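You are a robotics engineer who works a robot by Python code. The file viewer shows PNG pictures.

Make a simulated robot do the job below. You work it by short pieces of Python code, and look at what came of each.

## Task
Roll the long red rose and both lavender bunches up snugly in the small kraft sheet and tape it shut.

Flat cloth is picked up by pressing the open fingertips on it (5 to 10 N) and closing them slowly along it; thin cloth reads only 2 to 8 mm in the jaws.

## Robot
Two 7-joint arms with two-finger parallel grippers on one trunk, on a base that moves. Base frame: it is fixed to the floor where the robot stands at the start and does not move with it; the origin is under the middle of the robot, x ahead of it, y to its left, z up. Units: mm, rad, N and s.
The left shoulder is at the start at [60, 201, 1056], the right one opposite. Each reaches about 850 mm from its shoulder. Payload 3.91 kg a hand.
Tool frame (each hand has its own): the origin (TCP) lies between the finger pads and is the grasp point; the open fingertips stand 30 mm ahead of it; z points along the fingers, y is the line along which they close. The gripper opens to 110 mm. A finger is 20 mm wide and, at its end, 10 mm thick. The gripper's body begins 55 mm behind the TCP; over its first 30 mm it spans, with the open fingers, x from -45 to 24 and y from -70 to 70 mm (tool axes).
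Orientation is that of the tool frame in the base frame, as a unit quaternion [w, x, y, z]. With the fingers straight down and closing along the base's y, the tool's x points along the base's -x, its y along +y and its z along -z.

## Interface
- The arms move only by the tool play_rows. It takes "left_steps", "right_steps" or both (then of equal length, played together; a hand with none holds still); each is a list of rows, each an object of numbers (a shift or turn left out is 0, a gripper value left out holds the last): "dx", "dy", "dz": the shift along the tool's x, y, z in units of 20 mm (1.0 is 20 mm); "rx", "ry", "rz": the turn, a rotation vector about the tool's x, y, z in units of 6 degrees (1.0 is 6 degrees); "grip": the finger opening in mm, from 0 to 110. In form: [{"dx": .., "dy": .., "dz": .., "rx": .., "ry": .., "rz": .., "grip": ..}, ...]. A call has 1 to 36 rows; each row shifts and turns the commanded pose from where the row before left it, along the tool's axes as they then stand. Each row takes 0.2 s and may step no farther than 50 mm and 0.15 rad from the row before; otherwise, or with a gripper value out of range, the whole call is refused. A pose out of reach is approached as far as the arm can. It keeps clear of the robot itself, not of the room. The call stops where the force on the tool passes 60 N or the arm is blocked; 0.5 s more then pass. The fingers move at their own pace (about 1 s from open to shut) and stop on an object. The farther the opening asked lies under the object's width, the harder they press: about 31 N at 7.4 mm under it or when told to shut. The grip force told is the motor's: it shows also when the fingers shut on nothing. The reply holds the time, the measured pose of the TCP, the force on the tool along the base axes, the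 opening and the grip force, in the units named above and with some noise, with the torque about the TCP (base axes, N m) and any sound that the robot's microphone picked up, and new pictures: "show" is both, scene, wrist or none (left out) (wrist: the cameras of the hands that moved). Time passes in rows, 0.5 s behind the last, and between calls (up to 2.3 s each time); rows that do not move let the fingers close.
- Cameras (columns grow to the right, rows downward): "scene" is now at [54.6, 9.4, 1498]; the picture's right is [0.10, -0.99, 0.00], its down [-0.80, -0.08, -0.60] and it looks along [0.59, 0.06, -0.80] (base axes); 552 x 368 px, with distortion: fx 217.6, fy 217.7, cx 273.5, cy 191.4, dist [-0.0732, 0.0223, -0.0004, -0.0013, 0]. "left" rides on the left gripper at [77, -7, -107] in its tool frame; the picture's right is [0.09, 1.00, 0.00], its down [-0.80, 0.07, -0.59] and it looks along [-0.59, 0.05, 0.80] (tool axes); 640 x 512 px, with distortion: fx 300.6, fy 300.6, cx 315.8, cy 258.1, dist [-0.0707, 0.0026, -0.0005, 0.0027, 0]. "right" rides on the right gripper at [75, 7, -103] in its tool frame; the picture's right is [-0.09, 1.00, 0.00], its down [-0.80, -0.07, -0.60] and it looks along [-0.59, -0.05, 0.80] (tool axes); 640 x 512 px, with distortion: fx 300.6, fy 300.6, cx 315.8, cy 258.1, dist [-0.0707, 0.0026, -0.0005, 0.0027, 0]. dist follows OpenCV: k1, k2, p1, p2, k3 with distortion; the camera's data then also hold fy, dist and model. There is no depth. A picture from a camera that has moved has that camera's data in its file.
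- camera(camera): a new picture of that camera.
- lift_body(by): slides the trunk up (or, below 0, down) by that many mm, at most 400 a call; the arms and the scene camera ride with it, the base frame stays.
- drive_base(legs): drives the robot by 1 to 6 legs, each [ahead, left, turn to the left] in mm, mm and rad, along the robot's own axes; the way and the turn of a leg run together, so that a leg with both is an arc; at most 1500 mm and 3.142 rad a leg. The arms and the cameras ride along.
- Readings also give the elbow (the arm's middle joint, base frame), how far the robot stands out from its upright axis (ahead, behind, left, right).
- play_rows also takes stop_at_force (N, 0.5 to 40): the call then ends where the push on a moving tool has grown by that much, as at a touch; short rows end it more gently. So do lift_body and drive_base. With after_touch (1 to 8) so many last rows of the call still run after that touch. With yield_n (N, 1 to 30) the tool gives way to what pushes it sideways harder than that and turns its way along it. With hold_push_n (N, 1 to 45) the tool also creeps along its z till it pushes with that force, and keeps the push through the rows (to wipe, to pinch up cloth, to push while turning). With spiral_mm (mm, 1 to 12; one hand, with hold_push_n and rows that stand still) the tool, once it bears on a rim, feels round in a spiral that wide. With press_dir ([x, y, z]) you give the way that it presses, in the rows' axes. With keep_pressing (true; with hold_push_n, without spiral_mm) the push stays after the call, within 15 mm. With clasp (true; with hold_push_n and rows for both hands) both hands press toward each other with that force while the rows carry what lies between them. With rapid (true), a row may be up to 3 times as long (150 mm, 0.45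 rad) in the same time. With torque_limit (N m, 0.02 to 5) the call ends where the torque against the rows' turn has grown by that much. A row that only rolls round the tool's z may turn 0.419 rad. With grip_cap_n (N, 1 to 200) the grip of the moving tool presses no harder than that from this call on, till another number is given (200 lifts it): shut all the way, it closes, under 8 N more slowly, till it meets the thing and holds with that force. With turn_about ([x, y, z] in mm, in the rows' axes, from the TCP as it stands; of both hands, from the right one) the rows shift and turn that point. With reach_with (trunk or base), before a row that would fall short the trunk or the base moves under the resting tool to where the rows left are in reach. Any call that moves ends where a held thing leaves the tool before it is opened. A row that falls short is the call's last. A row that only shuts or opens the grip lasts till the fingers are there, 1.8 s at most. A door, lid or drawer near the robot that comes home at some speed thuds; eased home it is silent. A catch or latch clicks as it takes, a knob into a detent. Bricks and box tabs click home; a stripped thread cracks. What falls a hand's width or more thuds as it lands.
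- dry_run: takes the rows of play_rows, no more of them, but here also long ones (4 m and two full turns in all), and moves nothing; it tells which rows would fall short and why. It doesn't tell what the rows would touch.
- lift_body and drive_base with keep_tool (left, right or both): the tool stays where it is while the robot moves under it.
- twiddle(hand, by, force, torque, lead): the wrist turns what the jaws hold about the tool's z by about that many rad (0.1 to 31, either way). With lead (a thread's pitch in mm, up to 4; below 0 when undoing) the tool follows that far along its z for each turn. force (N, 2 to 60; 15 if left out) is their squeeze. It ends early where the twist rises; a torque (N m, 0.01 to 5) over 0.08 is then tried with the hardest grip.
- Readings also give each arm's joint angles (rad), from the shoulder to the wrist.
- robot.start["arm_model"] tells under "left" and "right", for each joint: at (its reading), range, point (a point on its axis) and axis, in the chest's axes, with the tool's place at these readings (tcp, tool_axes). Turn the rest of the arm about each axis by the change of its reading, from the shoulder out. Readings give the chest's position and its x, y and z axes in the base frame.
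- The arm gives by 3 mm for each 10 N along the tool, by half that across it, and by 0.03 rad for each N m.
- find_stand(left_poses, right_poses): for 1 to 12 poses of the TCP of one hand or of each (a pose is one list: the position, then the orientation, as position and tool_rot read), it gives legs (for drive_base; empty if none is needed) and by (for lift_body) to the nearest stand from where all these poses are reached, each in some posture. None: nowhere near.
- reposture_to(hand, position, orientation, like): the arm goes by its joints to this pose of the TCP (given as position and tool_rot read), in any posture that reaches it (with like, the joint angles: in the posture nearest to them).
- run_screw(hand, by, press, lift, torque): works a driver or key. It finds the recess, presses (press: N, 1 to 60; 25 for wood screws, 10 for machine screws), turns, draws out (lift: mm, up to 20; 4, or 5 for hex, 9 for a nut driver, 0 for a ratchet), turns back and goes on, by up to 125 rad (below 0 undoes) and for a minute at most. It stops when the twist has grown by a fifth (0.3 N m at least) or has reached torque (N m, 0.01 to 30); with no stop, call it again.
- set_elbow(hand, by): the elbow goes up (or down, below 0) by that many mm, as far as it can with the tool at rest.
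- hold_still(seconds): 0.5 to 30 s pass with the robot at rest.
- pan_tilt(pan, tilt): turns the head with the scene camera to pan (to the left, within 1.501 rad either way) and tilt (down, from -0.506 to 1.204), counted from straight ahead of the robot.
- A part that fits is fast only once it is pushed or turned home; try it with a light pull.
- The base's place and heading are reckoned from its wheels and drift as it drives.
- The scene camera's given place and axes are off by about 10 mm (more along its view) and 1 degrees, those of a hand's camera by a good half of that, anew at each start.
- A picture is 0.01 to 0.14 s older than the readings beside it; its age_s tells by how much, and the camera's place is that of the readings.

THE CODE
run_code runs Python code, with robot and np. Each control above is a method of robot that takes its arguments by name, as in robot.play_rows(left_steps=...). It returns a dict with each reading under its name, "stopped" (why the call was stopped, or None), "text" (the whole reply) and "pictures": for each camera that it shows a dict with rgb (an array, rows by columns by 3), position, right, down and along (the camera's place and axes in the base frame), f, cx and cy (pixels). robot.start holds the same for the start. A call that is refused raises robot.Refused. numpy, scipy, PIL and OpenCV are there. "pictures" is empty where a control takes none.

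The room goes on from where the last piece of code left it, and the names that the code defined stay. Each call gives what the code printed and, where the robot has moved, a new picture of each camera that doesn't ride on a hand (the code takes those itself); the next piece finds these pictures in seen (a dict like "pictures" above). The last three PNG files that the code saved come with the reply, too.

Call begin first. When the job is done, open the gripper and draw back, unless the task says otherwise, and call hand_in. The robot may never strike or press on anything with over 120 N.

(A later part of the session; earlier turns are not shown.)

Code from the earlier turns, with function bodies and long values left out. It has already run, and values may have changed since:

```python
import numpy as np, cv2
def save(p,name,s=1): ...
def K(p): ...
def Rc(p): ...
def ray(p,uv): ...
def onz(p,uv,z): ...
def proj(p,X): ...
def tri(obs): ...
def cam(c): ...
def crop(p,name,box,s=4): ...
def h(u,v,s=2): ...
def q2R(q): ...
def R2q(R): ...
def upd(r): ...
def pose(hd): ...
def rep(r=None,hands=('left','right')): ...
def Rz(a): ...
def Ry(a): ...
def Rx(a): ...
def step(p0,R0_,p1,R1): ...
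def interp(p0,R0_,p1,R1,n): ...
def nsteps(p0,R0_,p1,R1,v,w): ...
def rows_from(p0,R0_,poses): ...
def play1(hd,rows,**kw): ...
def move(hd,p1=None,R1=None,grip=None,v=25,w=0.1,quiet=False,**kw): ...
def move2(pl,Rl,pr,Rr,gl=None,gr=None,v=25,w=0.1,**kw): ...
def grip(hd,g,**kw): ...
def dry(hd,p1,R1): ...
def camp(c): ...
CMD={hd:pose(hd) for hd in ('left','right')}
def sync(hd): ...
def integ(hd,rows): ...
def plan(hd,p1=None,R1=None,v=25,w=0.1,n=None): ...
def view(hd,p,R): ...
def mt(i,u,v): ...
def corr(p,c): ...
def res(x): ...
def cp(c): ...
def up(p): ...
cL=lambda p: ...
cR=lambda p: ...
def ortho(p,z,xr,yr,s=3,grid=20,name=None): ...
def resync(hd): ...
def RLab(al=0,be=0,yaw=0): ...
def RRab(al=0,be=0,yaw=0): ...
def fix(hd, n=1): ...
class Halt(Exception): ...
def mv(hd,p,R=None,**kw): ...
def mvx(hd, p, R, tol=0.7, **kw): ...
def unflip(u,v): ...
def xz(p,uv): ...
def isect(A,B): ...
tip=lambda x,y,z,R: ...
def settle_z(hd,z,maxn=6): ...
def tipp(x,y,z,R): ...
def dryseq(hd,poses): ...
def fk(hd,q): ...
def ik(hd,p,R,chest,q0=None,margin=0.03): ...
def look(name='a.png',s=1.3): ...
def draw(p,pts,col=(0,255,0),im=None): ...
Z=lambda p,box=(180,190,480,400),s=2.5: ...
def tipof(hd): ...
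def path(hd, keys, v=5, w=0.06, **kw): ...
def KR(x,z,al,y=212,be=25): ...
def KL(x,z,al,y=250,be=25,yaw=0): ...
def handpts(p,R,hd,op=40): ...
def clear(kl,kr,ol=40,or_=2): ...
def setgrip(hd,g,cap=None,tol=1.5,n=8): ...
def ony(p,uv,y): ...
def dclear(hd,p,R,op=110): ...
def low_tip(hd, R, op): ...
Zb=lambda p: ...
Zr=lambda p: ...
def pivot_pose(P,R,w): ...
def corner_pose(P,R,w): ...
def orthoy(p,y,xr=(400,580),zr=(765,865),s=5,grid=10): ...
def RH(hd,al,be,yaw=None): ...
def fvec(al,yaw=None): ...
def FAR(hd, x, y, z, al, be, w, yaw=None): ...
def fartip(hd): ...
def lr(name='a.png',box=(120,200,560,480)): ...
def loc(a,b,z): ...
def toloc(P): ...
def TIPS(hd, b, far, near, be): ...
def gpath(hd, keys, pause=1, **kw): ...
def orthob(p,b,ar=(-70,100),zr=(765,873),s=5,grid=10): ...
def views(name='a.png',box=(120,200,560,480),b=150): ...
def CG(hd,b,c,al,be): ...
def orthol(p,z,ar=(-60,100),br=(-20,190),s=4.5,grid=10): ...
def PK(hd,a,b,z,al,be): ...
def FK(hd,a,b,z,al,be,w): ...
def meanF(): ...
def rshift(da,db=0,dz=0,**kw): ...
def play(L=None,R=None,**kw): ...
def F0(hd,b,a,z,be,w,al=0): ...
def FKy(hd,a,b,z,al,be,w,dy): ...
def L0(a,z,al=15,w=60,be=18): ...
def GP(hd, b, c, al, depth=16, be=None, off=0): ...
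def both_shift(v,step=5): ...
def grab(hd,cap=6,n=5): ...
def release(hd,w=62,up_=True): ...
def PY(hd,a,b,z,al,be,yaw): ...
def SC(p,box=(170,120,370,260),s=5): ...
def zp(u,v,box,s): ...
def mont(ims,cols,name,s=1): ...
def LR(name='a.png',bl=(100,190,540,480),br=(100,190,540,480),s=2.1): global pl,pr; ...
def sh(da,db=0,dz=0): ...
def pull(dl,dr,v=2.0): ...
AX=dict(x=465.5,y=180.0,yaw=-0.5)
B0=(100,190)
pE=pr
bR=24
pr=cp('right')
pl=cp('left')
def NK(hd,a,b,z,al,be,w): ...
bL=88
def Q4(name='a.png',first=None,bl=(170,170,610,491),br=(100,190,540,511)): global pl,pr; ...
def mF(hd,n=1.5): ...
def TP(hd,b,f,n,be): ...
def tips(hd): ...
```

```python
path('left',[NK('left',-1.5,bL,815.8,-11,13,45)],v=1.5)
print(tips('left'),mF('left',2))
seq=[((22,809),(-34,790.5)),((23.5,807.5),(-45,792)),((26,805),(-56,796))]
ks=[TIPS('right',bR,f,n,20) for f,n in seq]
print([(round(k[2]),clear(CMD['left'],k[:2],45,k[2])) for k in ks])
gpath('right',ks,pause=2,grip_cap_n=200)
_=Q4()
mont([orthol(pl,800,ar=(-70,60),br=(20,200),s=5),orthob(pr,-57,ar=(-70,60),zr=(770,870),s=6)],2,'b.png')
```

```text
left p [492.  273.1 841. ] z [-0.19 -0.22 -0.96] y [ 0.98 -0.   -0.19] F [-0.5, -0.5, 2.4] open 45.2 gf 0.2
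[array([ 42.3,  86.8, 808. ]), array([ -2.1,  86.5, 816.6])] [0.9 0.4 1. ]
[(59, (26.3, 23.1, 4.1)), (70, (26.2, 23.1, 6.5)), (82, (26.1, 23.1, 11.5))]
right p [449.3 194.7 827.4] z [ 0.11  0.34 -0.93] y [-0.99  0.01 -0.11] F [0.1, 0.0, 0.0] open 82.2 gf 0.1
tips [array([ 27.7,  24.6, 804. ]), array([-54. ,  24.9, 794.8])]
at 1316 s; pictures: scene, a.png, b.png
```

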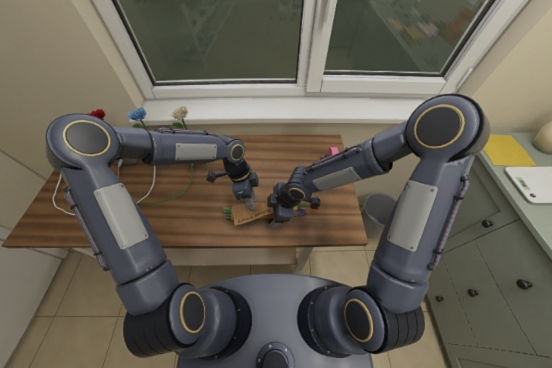

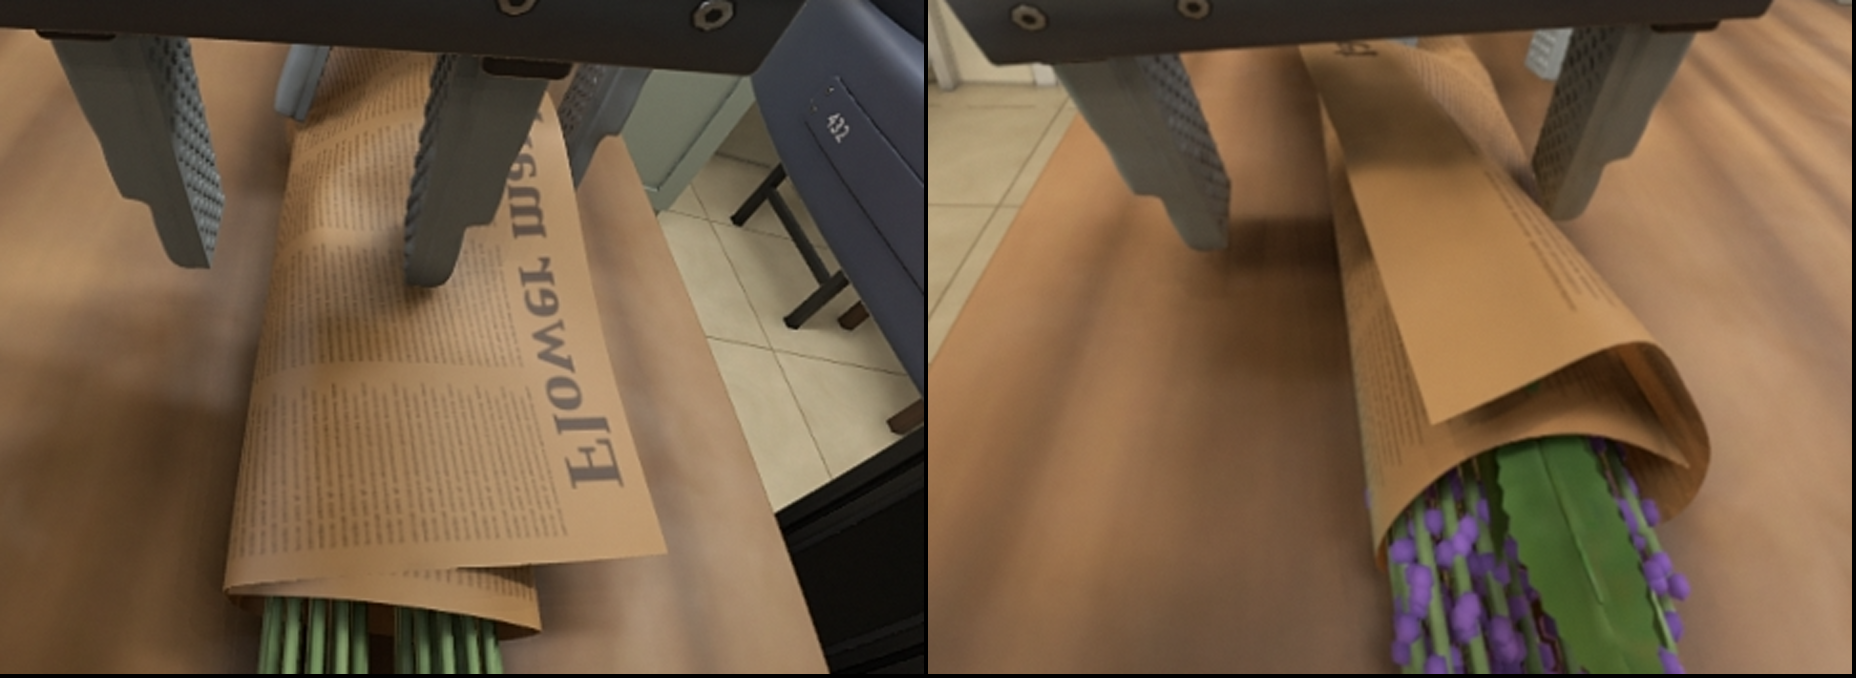

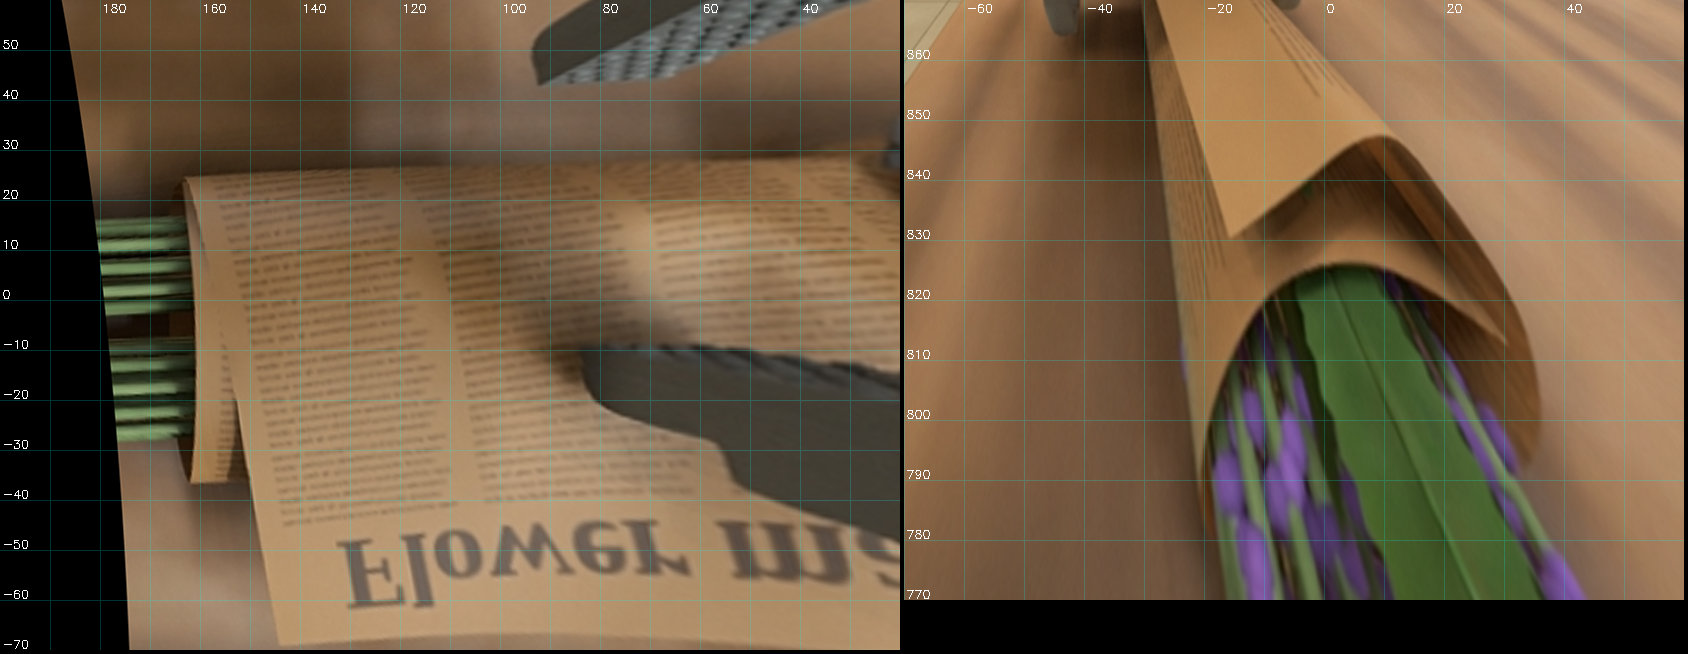

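```python
def FW(hd,b,f,al,w,be): return (*FK(hd,f[0],b,f[1],al,be,w),w)
ks=[FW('right',bR,(28,802),0,92,20),FW('right',bR,(30,800),-20,92,20),FW('right',bR,(32,800),-42,92,20),FW('right',bR,(35,803),-50,84,20),FW('right',bR,(39,805),-50,76,20),FW('right',bR,(41,805),-50,68,20)]
print([(clear(CMD['left'],k[:2],45,k[2]),dclear('right',*k)) for k in ks])
dryseq('right',[k[:2] for k in ks])
gpath('right',ks,pause=1)
_=Q4(br=(100,190,540,511))
```

```text
[((26.3, 23.1, 18.6), 114.0), ((26.2, 23.1, 13.4), 82.4), ((26.2, 23.1, 10.8), 63.6), ((26.1, 23.1, 13.1), 51.1), ((26.1, 23.1, 15.1), 49.4), ((26.3, 23.1, 15.1), 47.7)]
every row is in reach
right p [508.  194.1 848.5] z [-0.72  0.35 -0.6 ] y [-0.64  0.01  0.77] F [-0.2, -0.5, 0.3] open 68.7 gf 0.0
tips [array([ 42.8,  24.7, 804. ]), array([ -1.3,  24.8, 856.7])]
at 1321 s; pictures: scene, a.png
```

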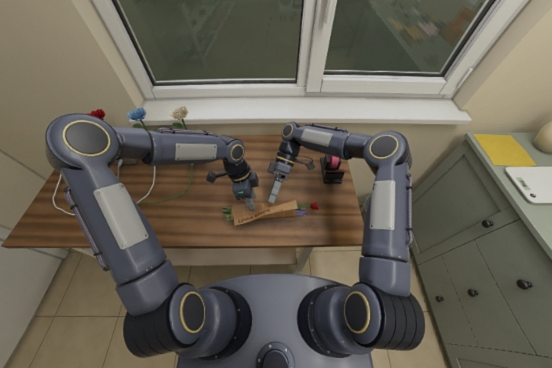

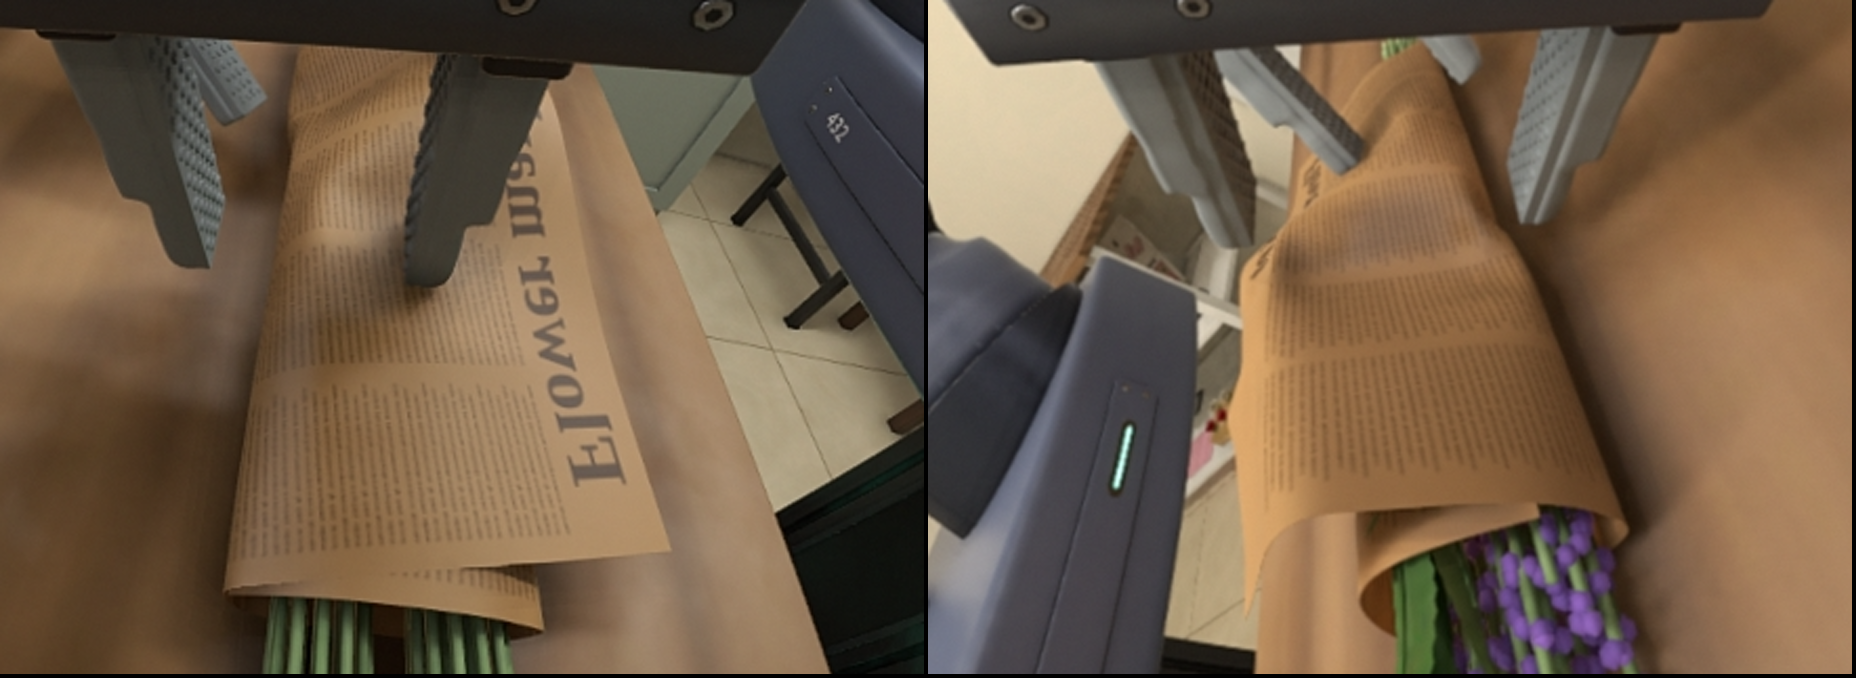

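```python
def onb(p,uv,b):
    d=Rz(-AX['yaw'])@ray(p,uv); o=Rz(-AX['yaw'])@(p['position']-[AX['x'],AX['y'],0]); return (o+d*(b-o[1])/d[1]).round(1)
for uv in [(345,268),(330,262),(450,270),(590,250)]: print(uv,onb(pr,zp(*uv,B0,2.1),25))
seq=[((37,803),(-6,846)),((34,801),(-12,837)),((31,799),(-16,828))]
ks=[TIPS('right',bR,f,n,20) for f,n in seq]; print([round(k[2],1) for k in ks])
gpath('right',ks,pause=3,grip_cap_n=8)
_=Q4()
```

```text
(345, 268) [-15.8  25.  842.1]
(330, 262) [-16.   25.  846.9]
(450, 270) [3.000e-01 2.500e+01 8.162e+02]
(590, 250) [ 29.5  25.  786.3]
[np.float64(60.8), np.float64(58.4), np.float64(55.2)]
right p [489.4 194.5 837.7] z [-0.49  0.35 -0.8 ] y [-0.85  0.01  0.52] F [-1.2, 0.3, -0.5] open 55.4 gf 0.2
tips [array([ 32.7,  25.1, 799.2]), array([-14.5,  25. , 828.1])]
at 1327 s; pictures: scene, a.png
```

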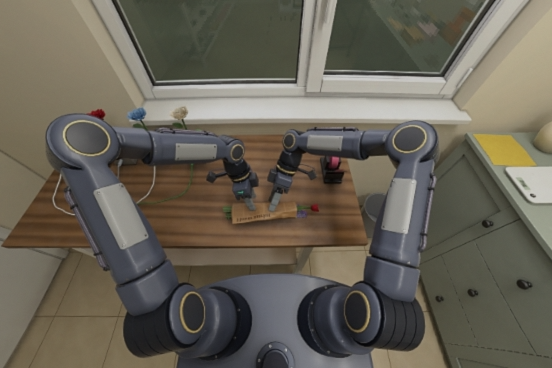

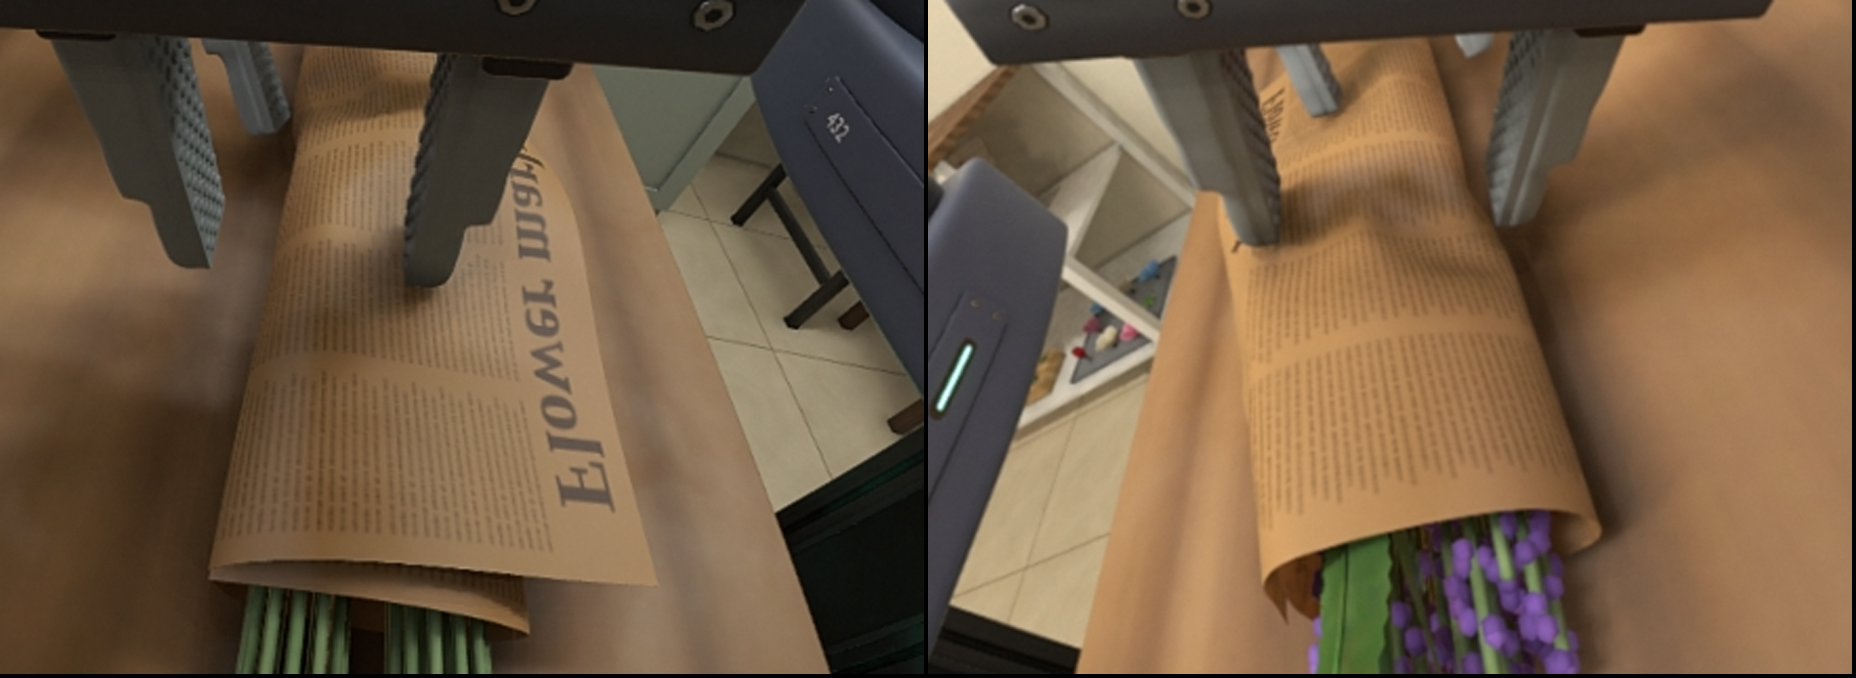

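```python
seq=[((29,797),(-19,820)),((27,794),(-21,813))]
ks=[TIPS('right',bR,f,n,20) for f,n in seq]; print([round(k[2],1) for k in ks])
gpath('right',ks,pause=3,grip_cap_n=8)
path('left',[NK('left',-1.5,bL,820,-11,13,45)],v=1.5)
print(meanF())
_=Q4()
mont([orthol(pl,800,ar=(-70,60),br=(20,200),s=5),orthob(pr,-57,ar=(-70,60),zr=(770,870),s=6)],2,'b.png')
```

```text
[np.float64(53.2), np.float64(51.6)]
right p [480.5 193.2 827.3] z [-0.34  0.35 -0.87] y [-0.93  0.    0.37] F [-0.2, 0.1, 0.4] open 52.5 gf 0.4
tips [array([ 29. ,  23.8, 791.5]), array([-19.9,  23.6, 810.7])]
left p [492.2 273.6 845.1] z [-0.19 -0.22 -0.96] y [ 0.98  0.   -0.19] F [-0.7, -0.6, -0.2] open 45.2 gf 0.0
([array([-0.5, -0.2,  0.2]), array([ 0.4, -0.2,  0.1])], 0.0, 52.2)
at 1334 s; pictures: scene, a.png, b.png
```

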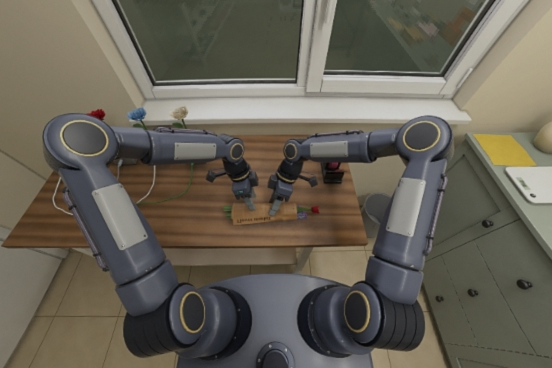

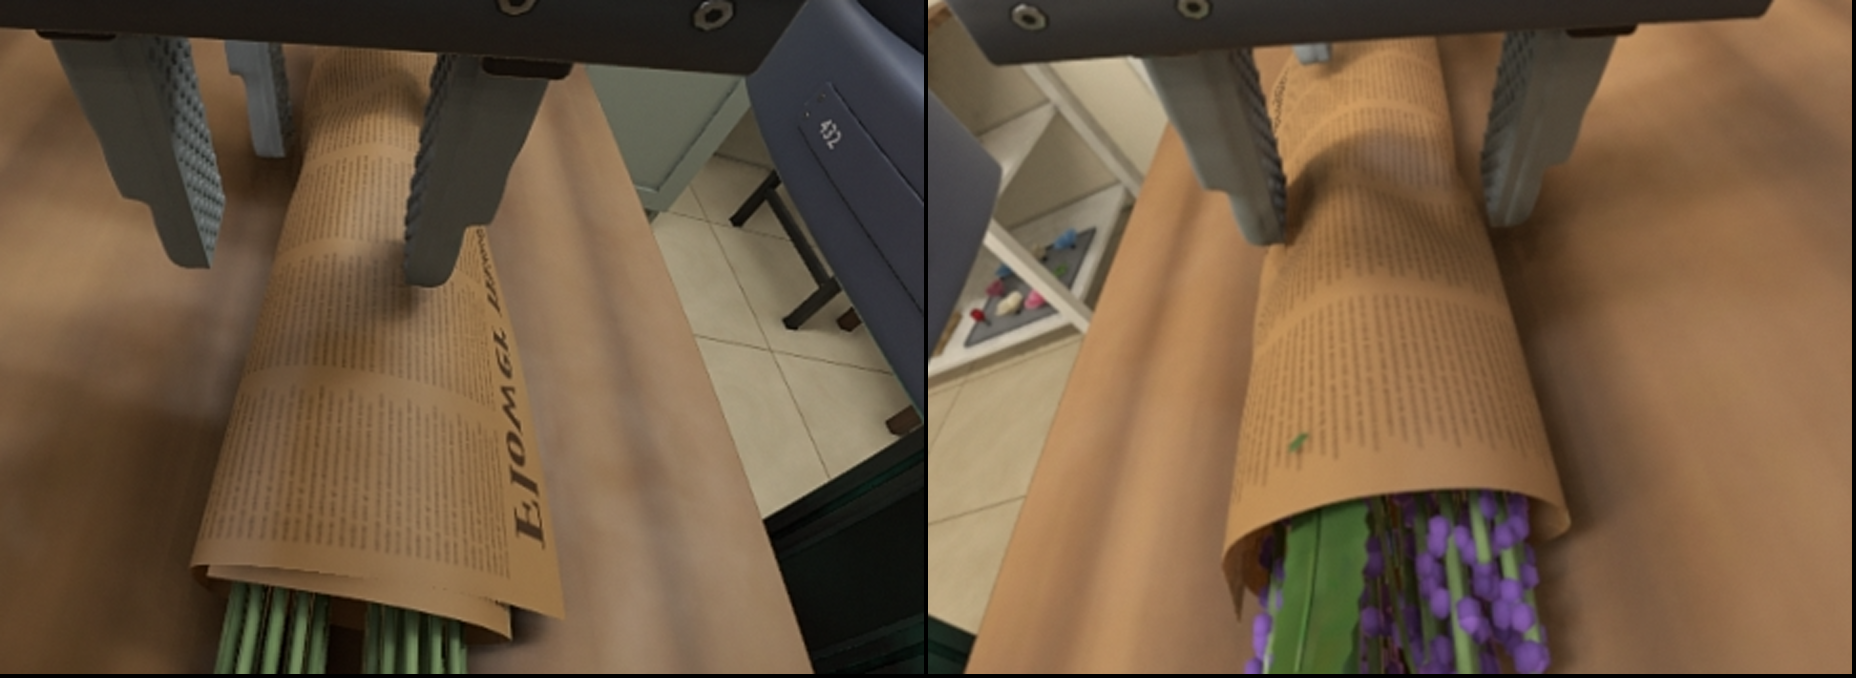

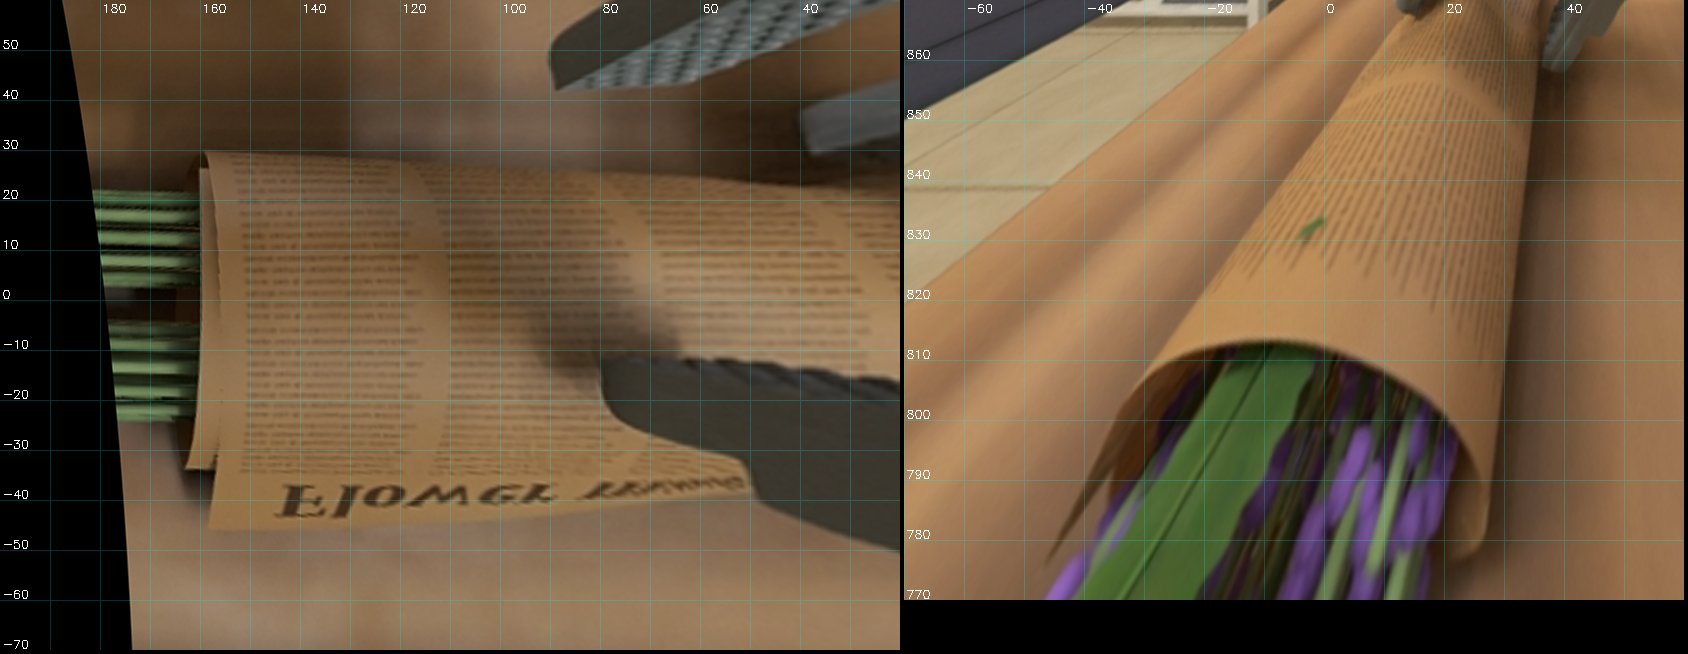

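```python
seq=[((26.5,792),(-24.5,806)),((26,790),(-27,799)),((25.5,789),(-28,792)),((25,788.5),(-28,788.5))]
ks=[TIPS('right',bR,f,n,20) for f,n in seq]; print([round(k[2],1) for k in ks])
path('right',[k[:2] for k in ks],v=2,w=0.03,stop_at_force=4)
print(tips('right'),meanF())
_=Q4()
```

```text
[np.float64(52.9), np.float64(53.8), np.float64(53.6), np.float64(53.0)]
right p [473.4 196.  826.6] z [-0.21  0.35 -0.91] y [-0.97  0.    0.23] F [0.2, 0.0, 1.8] open 52.2 gf 0.4
STOPPED stopped in row 7 (right hand): the force on the tool changed by as much as was asked; the commanded pose now lies on the row's line, as far along as the tool got
[array([ 26.7,  26.6, 793.3]), array([-24.1,  26.4, 805.2])] ([array([0.7 , 0.01, 1.  ]), array([-1.21,  1.39,  2.1 ])], 0.0, 52.7)
at 1337 s; pictures: scene, a.png
```

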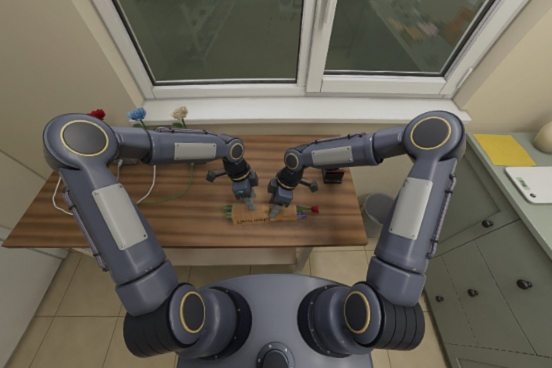

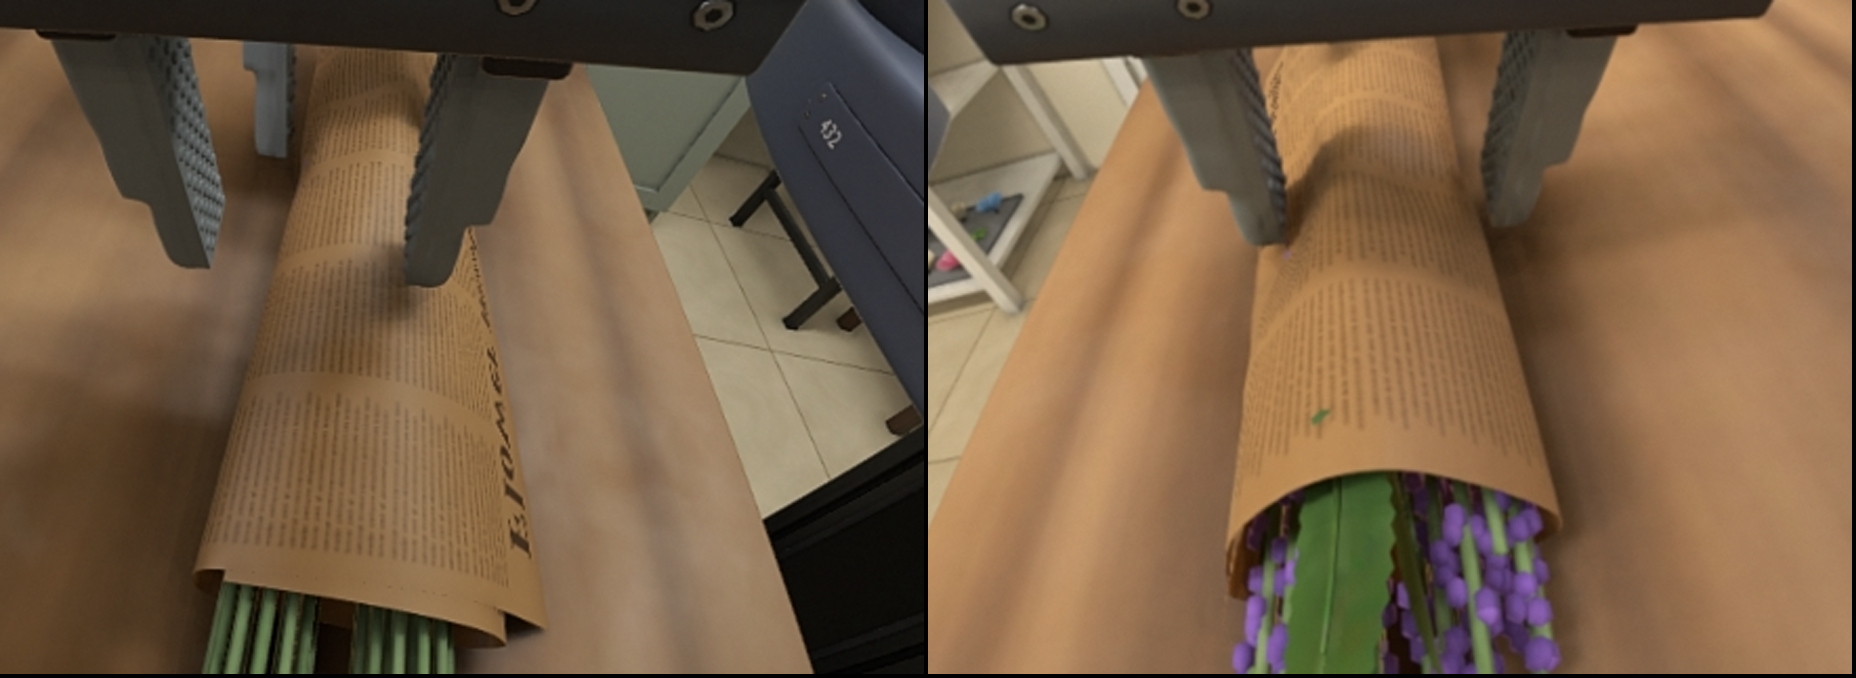

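```python
seq=[((26.5,793),(-29,806)),((26.5,791),(-34.5,800)),((26.5,789.5),(-35.5,793)),((26.5,789),(-35.5,789))]
ks=[TIPS('right',bR,f,n,20) for f,n in seq]; print([round(k[2],1) for k in ks])
gpath('right',ks[:2],pause=3,grip_cap_n=8)
path('right',[k[:2] for k in ks[2:]],v=2,w=0.03,stop_at_force=4)
print(tips('right'),meanF())
f_=Q4()
path('left',[NK('left',0,bL,840,-11,13,45)],v=4)
_=Q4(first=f_)
```

```text
[np.float64(57.0), np.float64(61.7), np.float64(62.1), np.float64(62.0)]
right p [467.7 191.6 821.7] z [-0.13  0.34 -0.93] y [-0.99  0.01  0.14] F [0.2, 0.6, 0.8] open 61.7 gf 0.5
tips [array([ 28.8,  21.9, 789.5]), array([-32.3,  21.8, 798. ])]
right p [463.1 192.6 815. ] z [ 0.01  0.33 -0.94] y [-1.    0.01 -0.01] F [0.2, 0.1, 0.3] open 61.7 gf 0.1
[array([ 28.7,  22.7, 787.1]), array([-33. ,  22.6, 786.3])] ([array([-0.99, -0.61, -0.2 ]), array([0.1, 0.1, 0.5])], 0.2, 61.7)
left p [493.1 272.7 864.2] z [-0.19 -0.22 -0.96] y [ 0.98  0.   -0.19] F [0.1, -0.4, 0.4] open 45.2 gf 0.1
at 1343 s; pictures: scene, a.png
```

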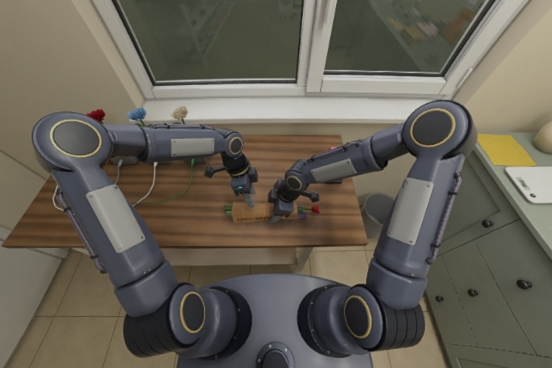

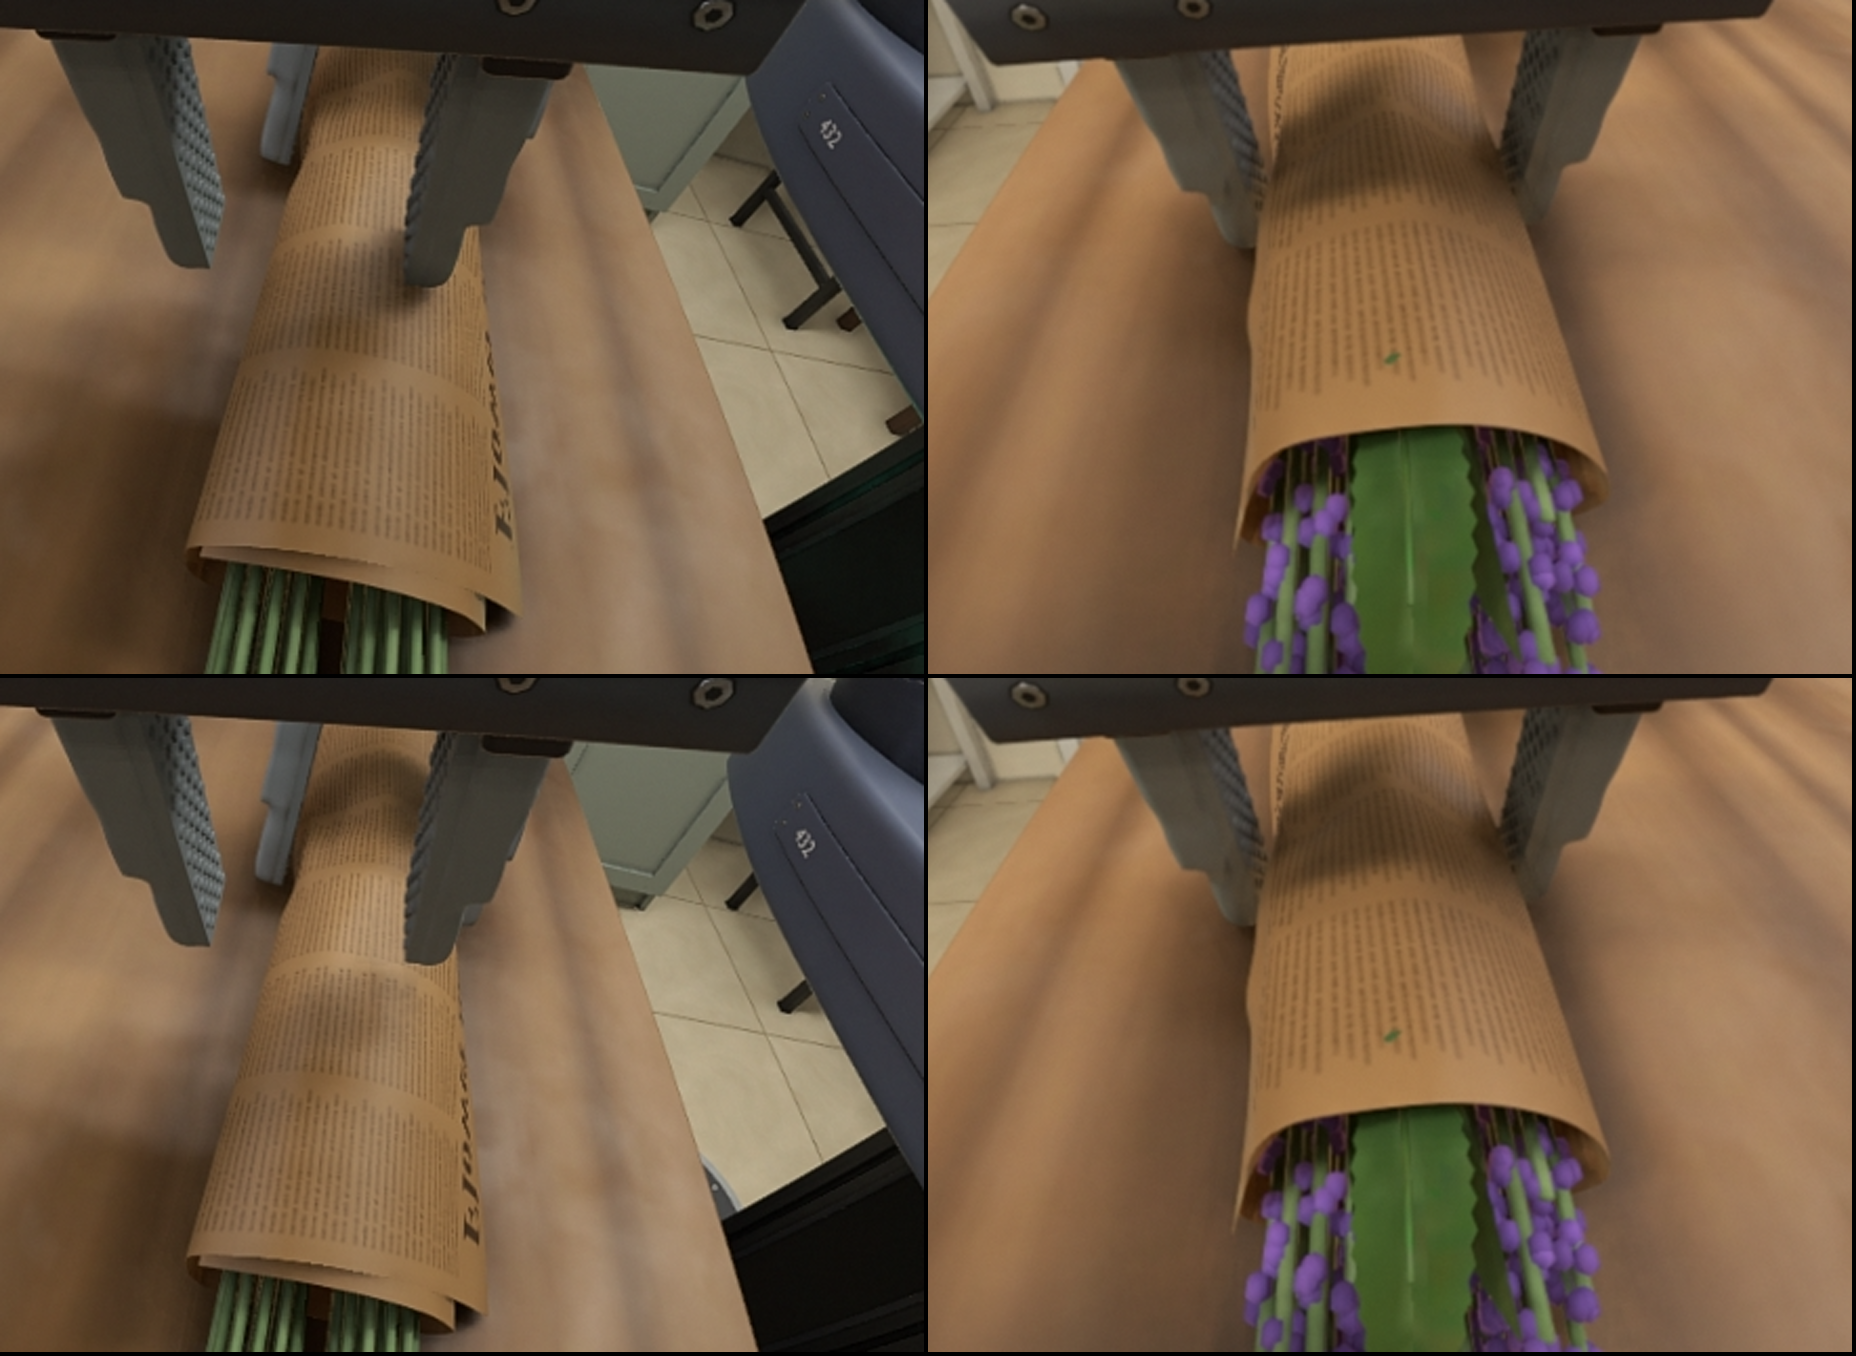

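```python
play1('left',[{'grip':90.0},{}],grip_cap_n=200)
ks=[NK('left',-20,bL+20,885,-5,16,90),(np.array([455,400,920.]),RLab(0,30,0)),(np.array([462,440,850.]),RLab(0,52,0))]
print([clear(q,CMD['right'],90,62) for q in ks])
path('left',ks,v=20,w=0.1)
def EV(b=160): 
    global pl; pl=cp('left'); return orthob(pl,b,ar=(-55,55),zr=(765,850),s=5.5)
ims=[EV()]; ims2=[Z(cp('right'),(190,190,480,480),2.08)]
for w in (57,52):
    gpath('right',[TIPS('right',bR,(-3+w/2,789),(-3-w/2,789),20)],pause=5,grip_cap_n=6)
    ims.append(EV()); ims2.append(Z(cp('right'),(190,190,480,480),2.08))
mont(ims+ims2,3,'a.png'); rep()
```

```text
[(61.3, 93.5, 5.6), (159.2, 109.0, 5.6), (197.6, 43.7, 5.6)]
left p [461.4 440.9 851.4] z [ 0.   -0.79 -0.62] y [ 1.  0. -0.] F [1.0, 0.0, 0.5] open 89.9 gf 0.0
right p [464.1 192.2 815.9] z [ 0.02  0.34 -0.94] y [-1.    0.02 -0.02] F [-0.1, -0.8, 0.1] open 56.7 gf 0.0
tips [array([ 27.4,  22.1, 788.1]), array([-29.3,  22.7, 787.3])]
right p [463.9 192.6 816. ] z [ 0.02  0.34 -0.94] y [-1.    0.02 -0.01] F [0.1, -0.4, 0.1] open 52.3 gf 0.2
tips [array([ 24.9,  22.5, 788.1]), array([-27.4,  22.9, 787.4])]
left p [461.4 440.9 851.5] z [ 0.   -0.79 -0.62] y [ 1.    0.01 -0.  ] F [0.3, -0.1, 0.1] open 89.9 gf 0.1
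right p [463.9 192.6 816. ] z [ 0.02  0.34 -0.94] y [-1.    0.02 -0.01] F [0.1, -0.4, 0.1] open 52.3 gf 0.2
at 1353 s; pictures: scene, a.png
```

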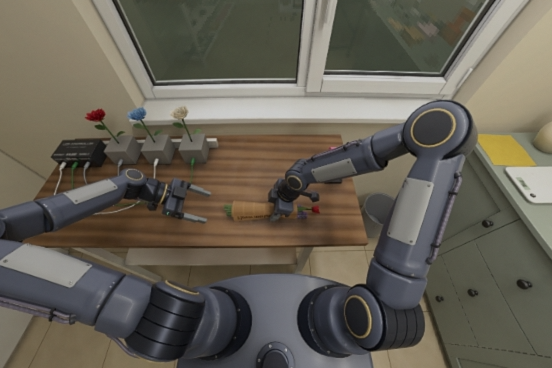

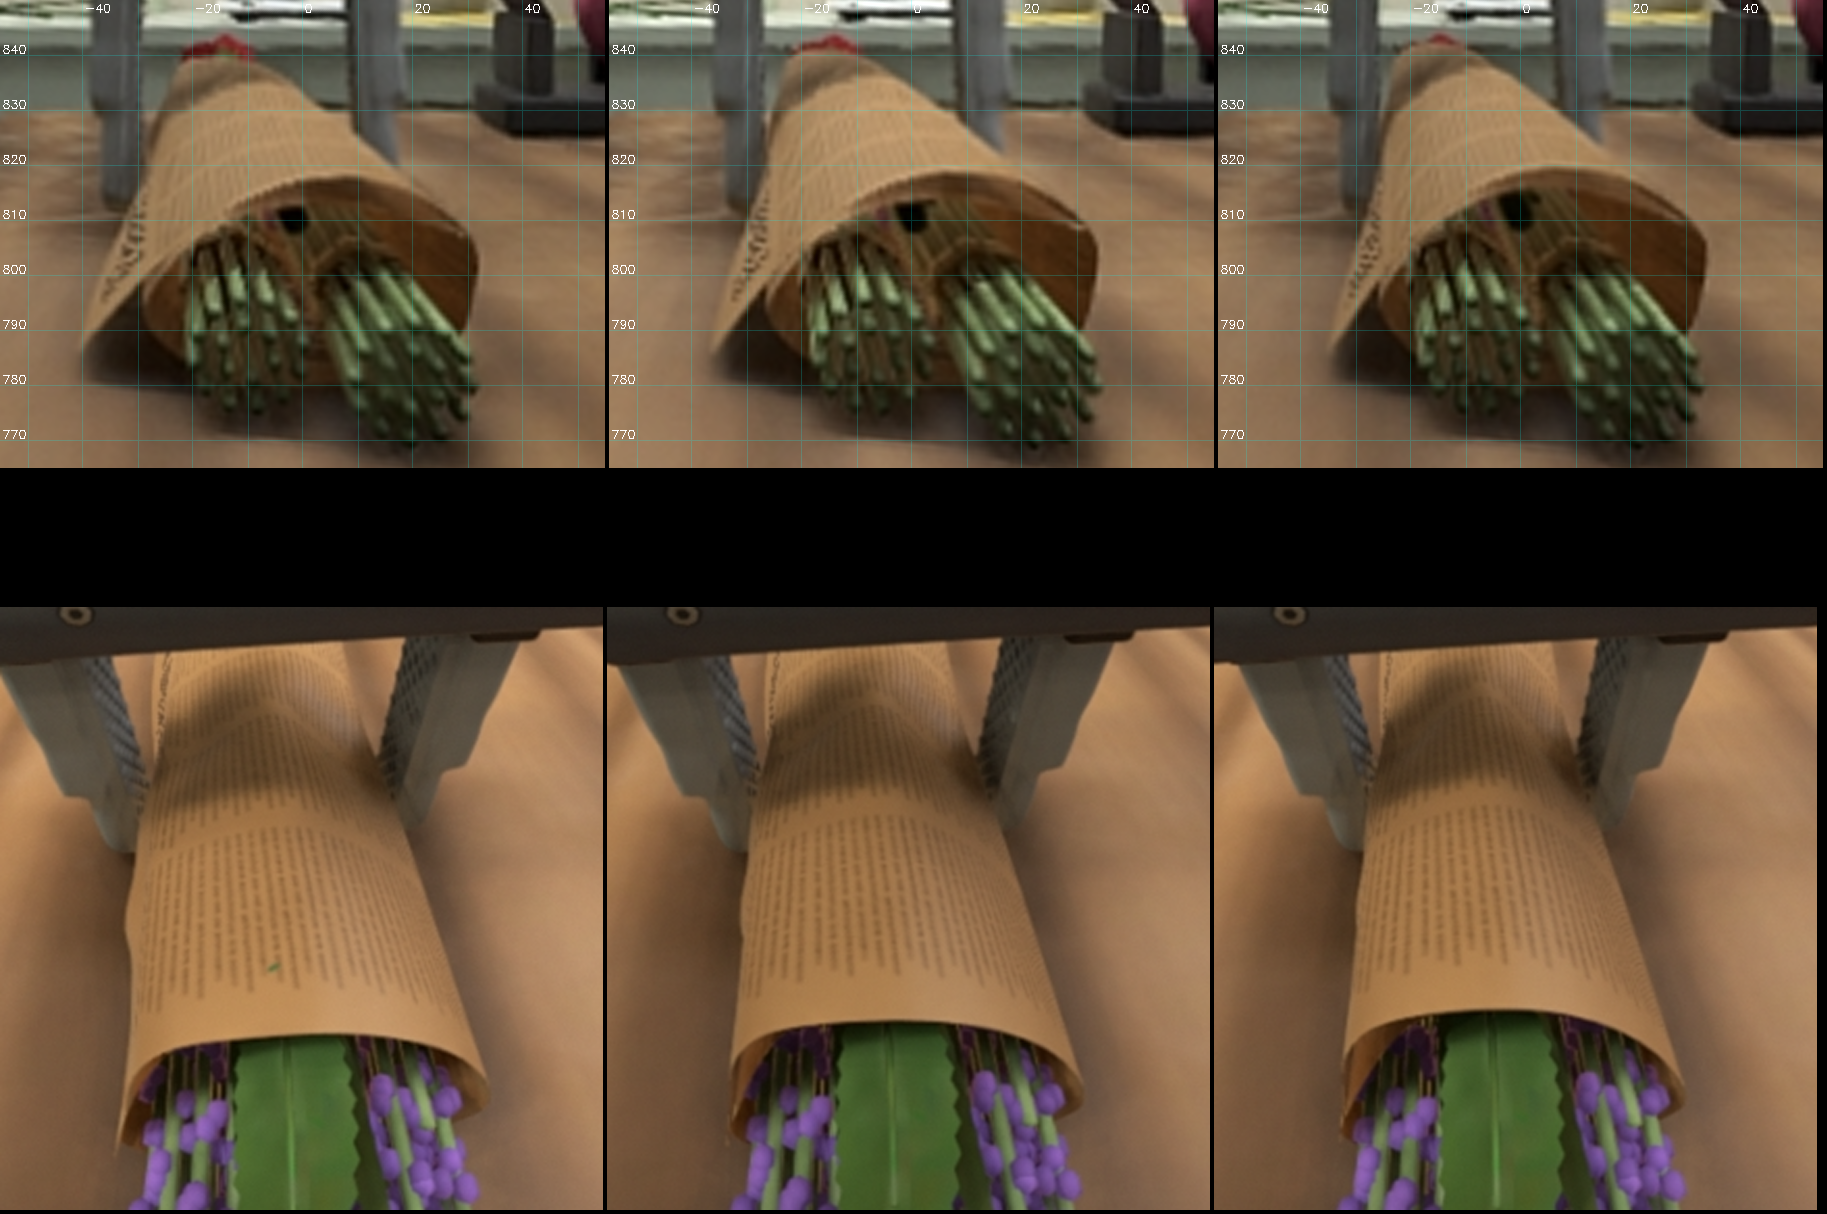

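```python
ps=cp('scene')
mont([SC(ps,(120,90,280,230),6)],1,'a.png')
mont([Z(pE,(300,200,460,300),7)],1,'b.png')
def GC(hd,b,c,al,be,depth=15,off=0): return GP(hd,b,c,al,depth,be,off)
for al in (-55,-65,-75):
    k=GC('left',95,(0,832),al,12)
    P=handpts(*k,'left',50); print(al,'extent x',P[:,0].max().round(),'y',P[:,1].max().round(),'zmin',P[:,2].min().round())
    k0=GC('left',95,(0,801),0,12); k1=GC('left',95,(0,832),0,12)
    ps_=interp(*CMD['left'],np.array([455,400,920.]),RLab(0,30,0),2)+[GC('left',95,(0,880),0,12),k0,k1]+[GC('left',95,(0,832),x,12) for x in np.linspace(0,al,6)[1:]]
    dryseq('left',ps_)
```

```text
-55 extent x 714.0 y 406.0 zmin 794.0
every row is in reach
-65 extent x 730.0 y 406.0 zmin 791.0
every row is in reach
-75 extent x 739.0 y 406.0 zmin 772.0
every row is in reach
at 1353 s; pictures: scene, a.png, b.png
```

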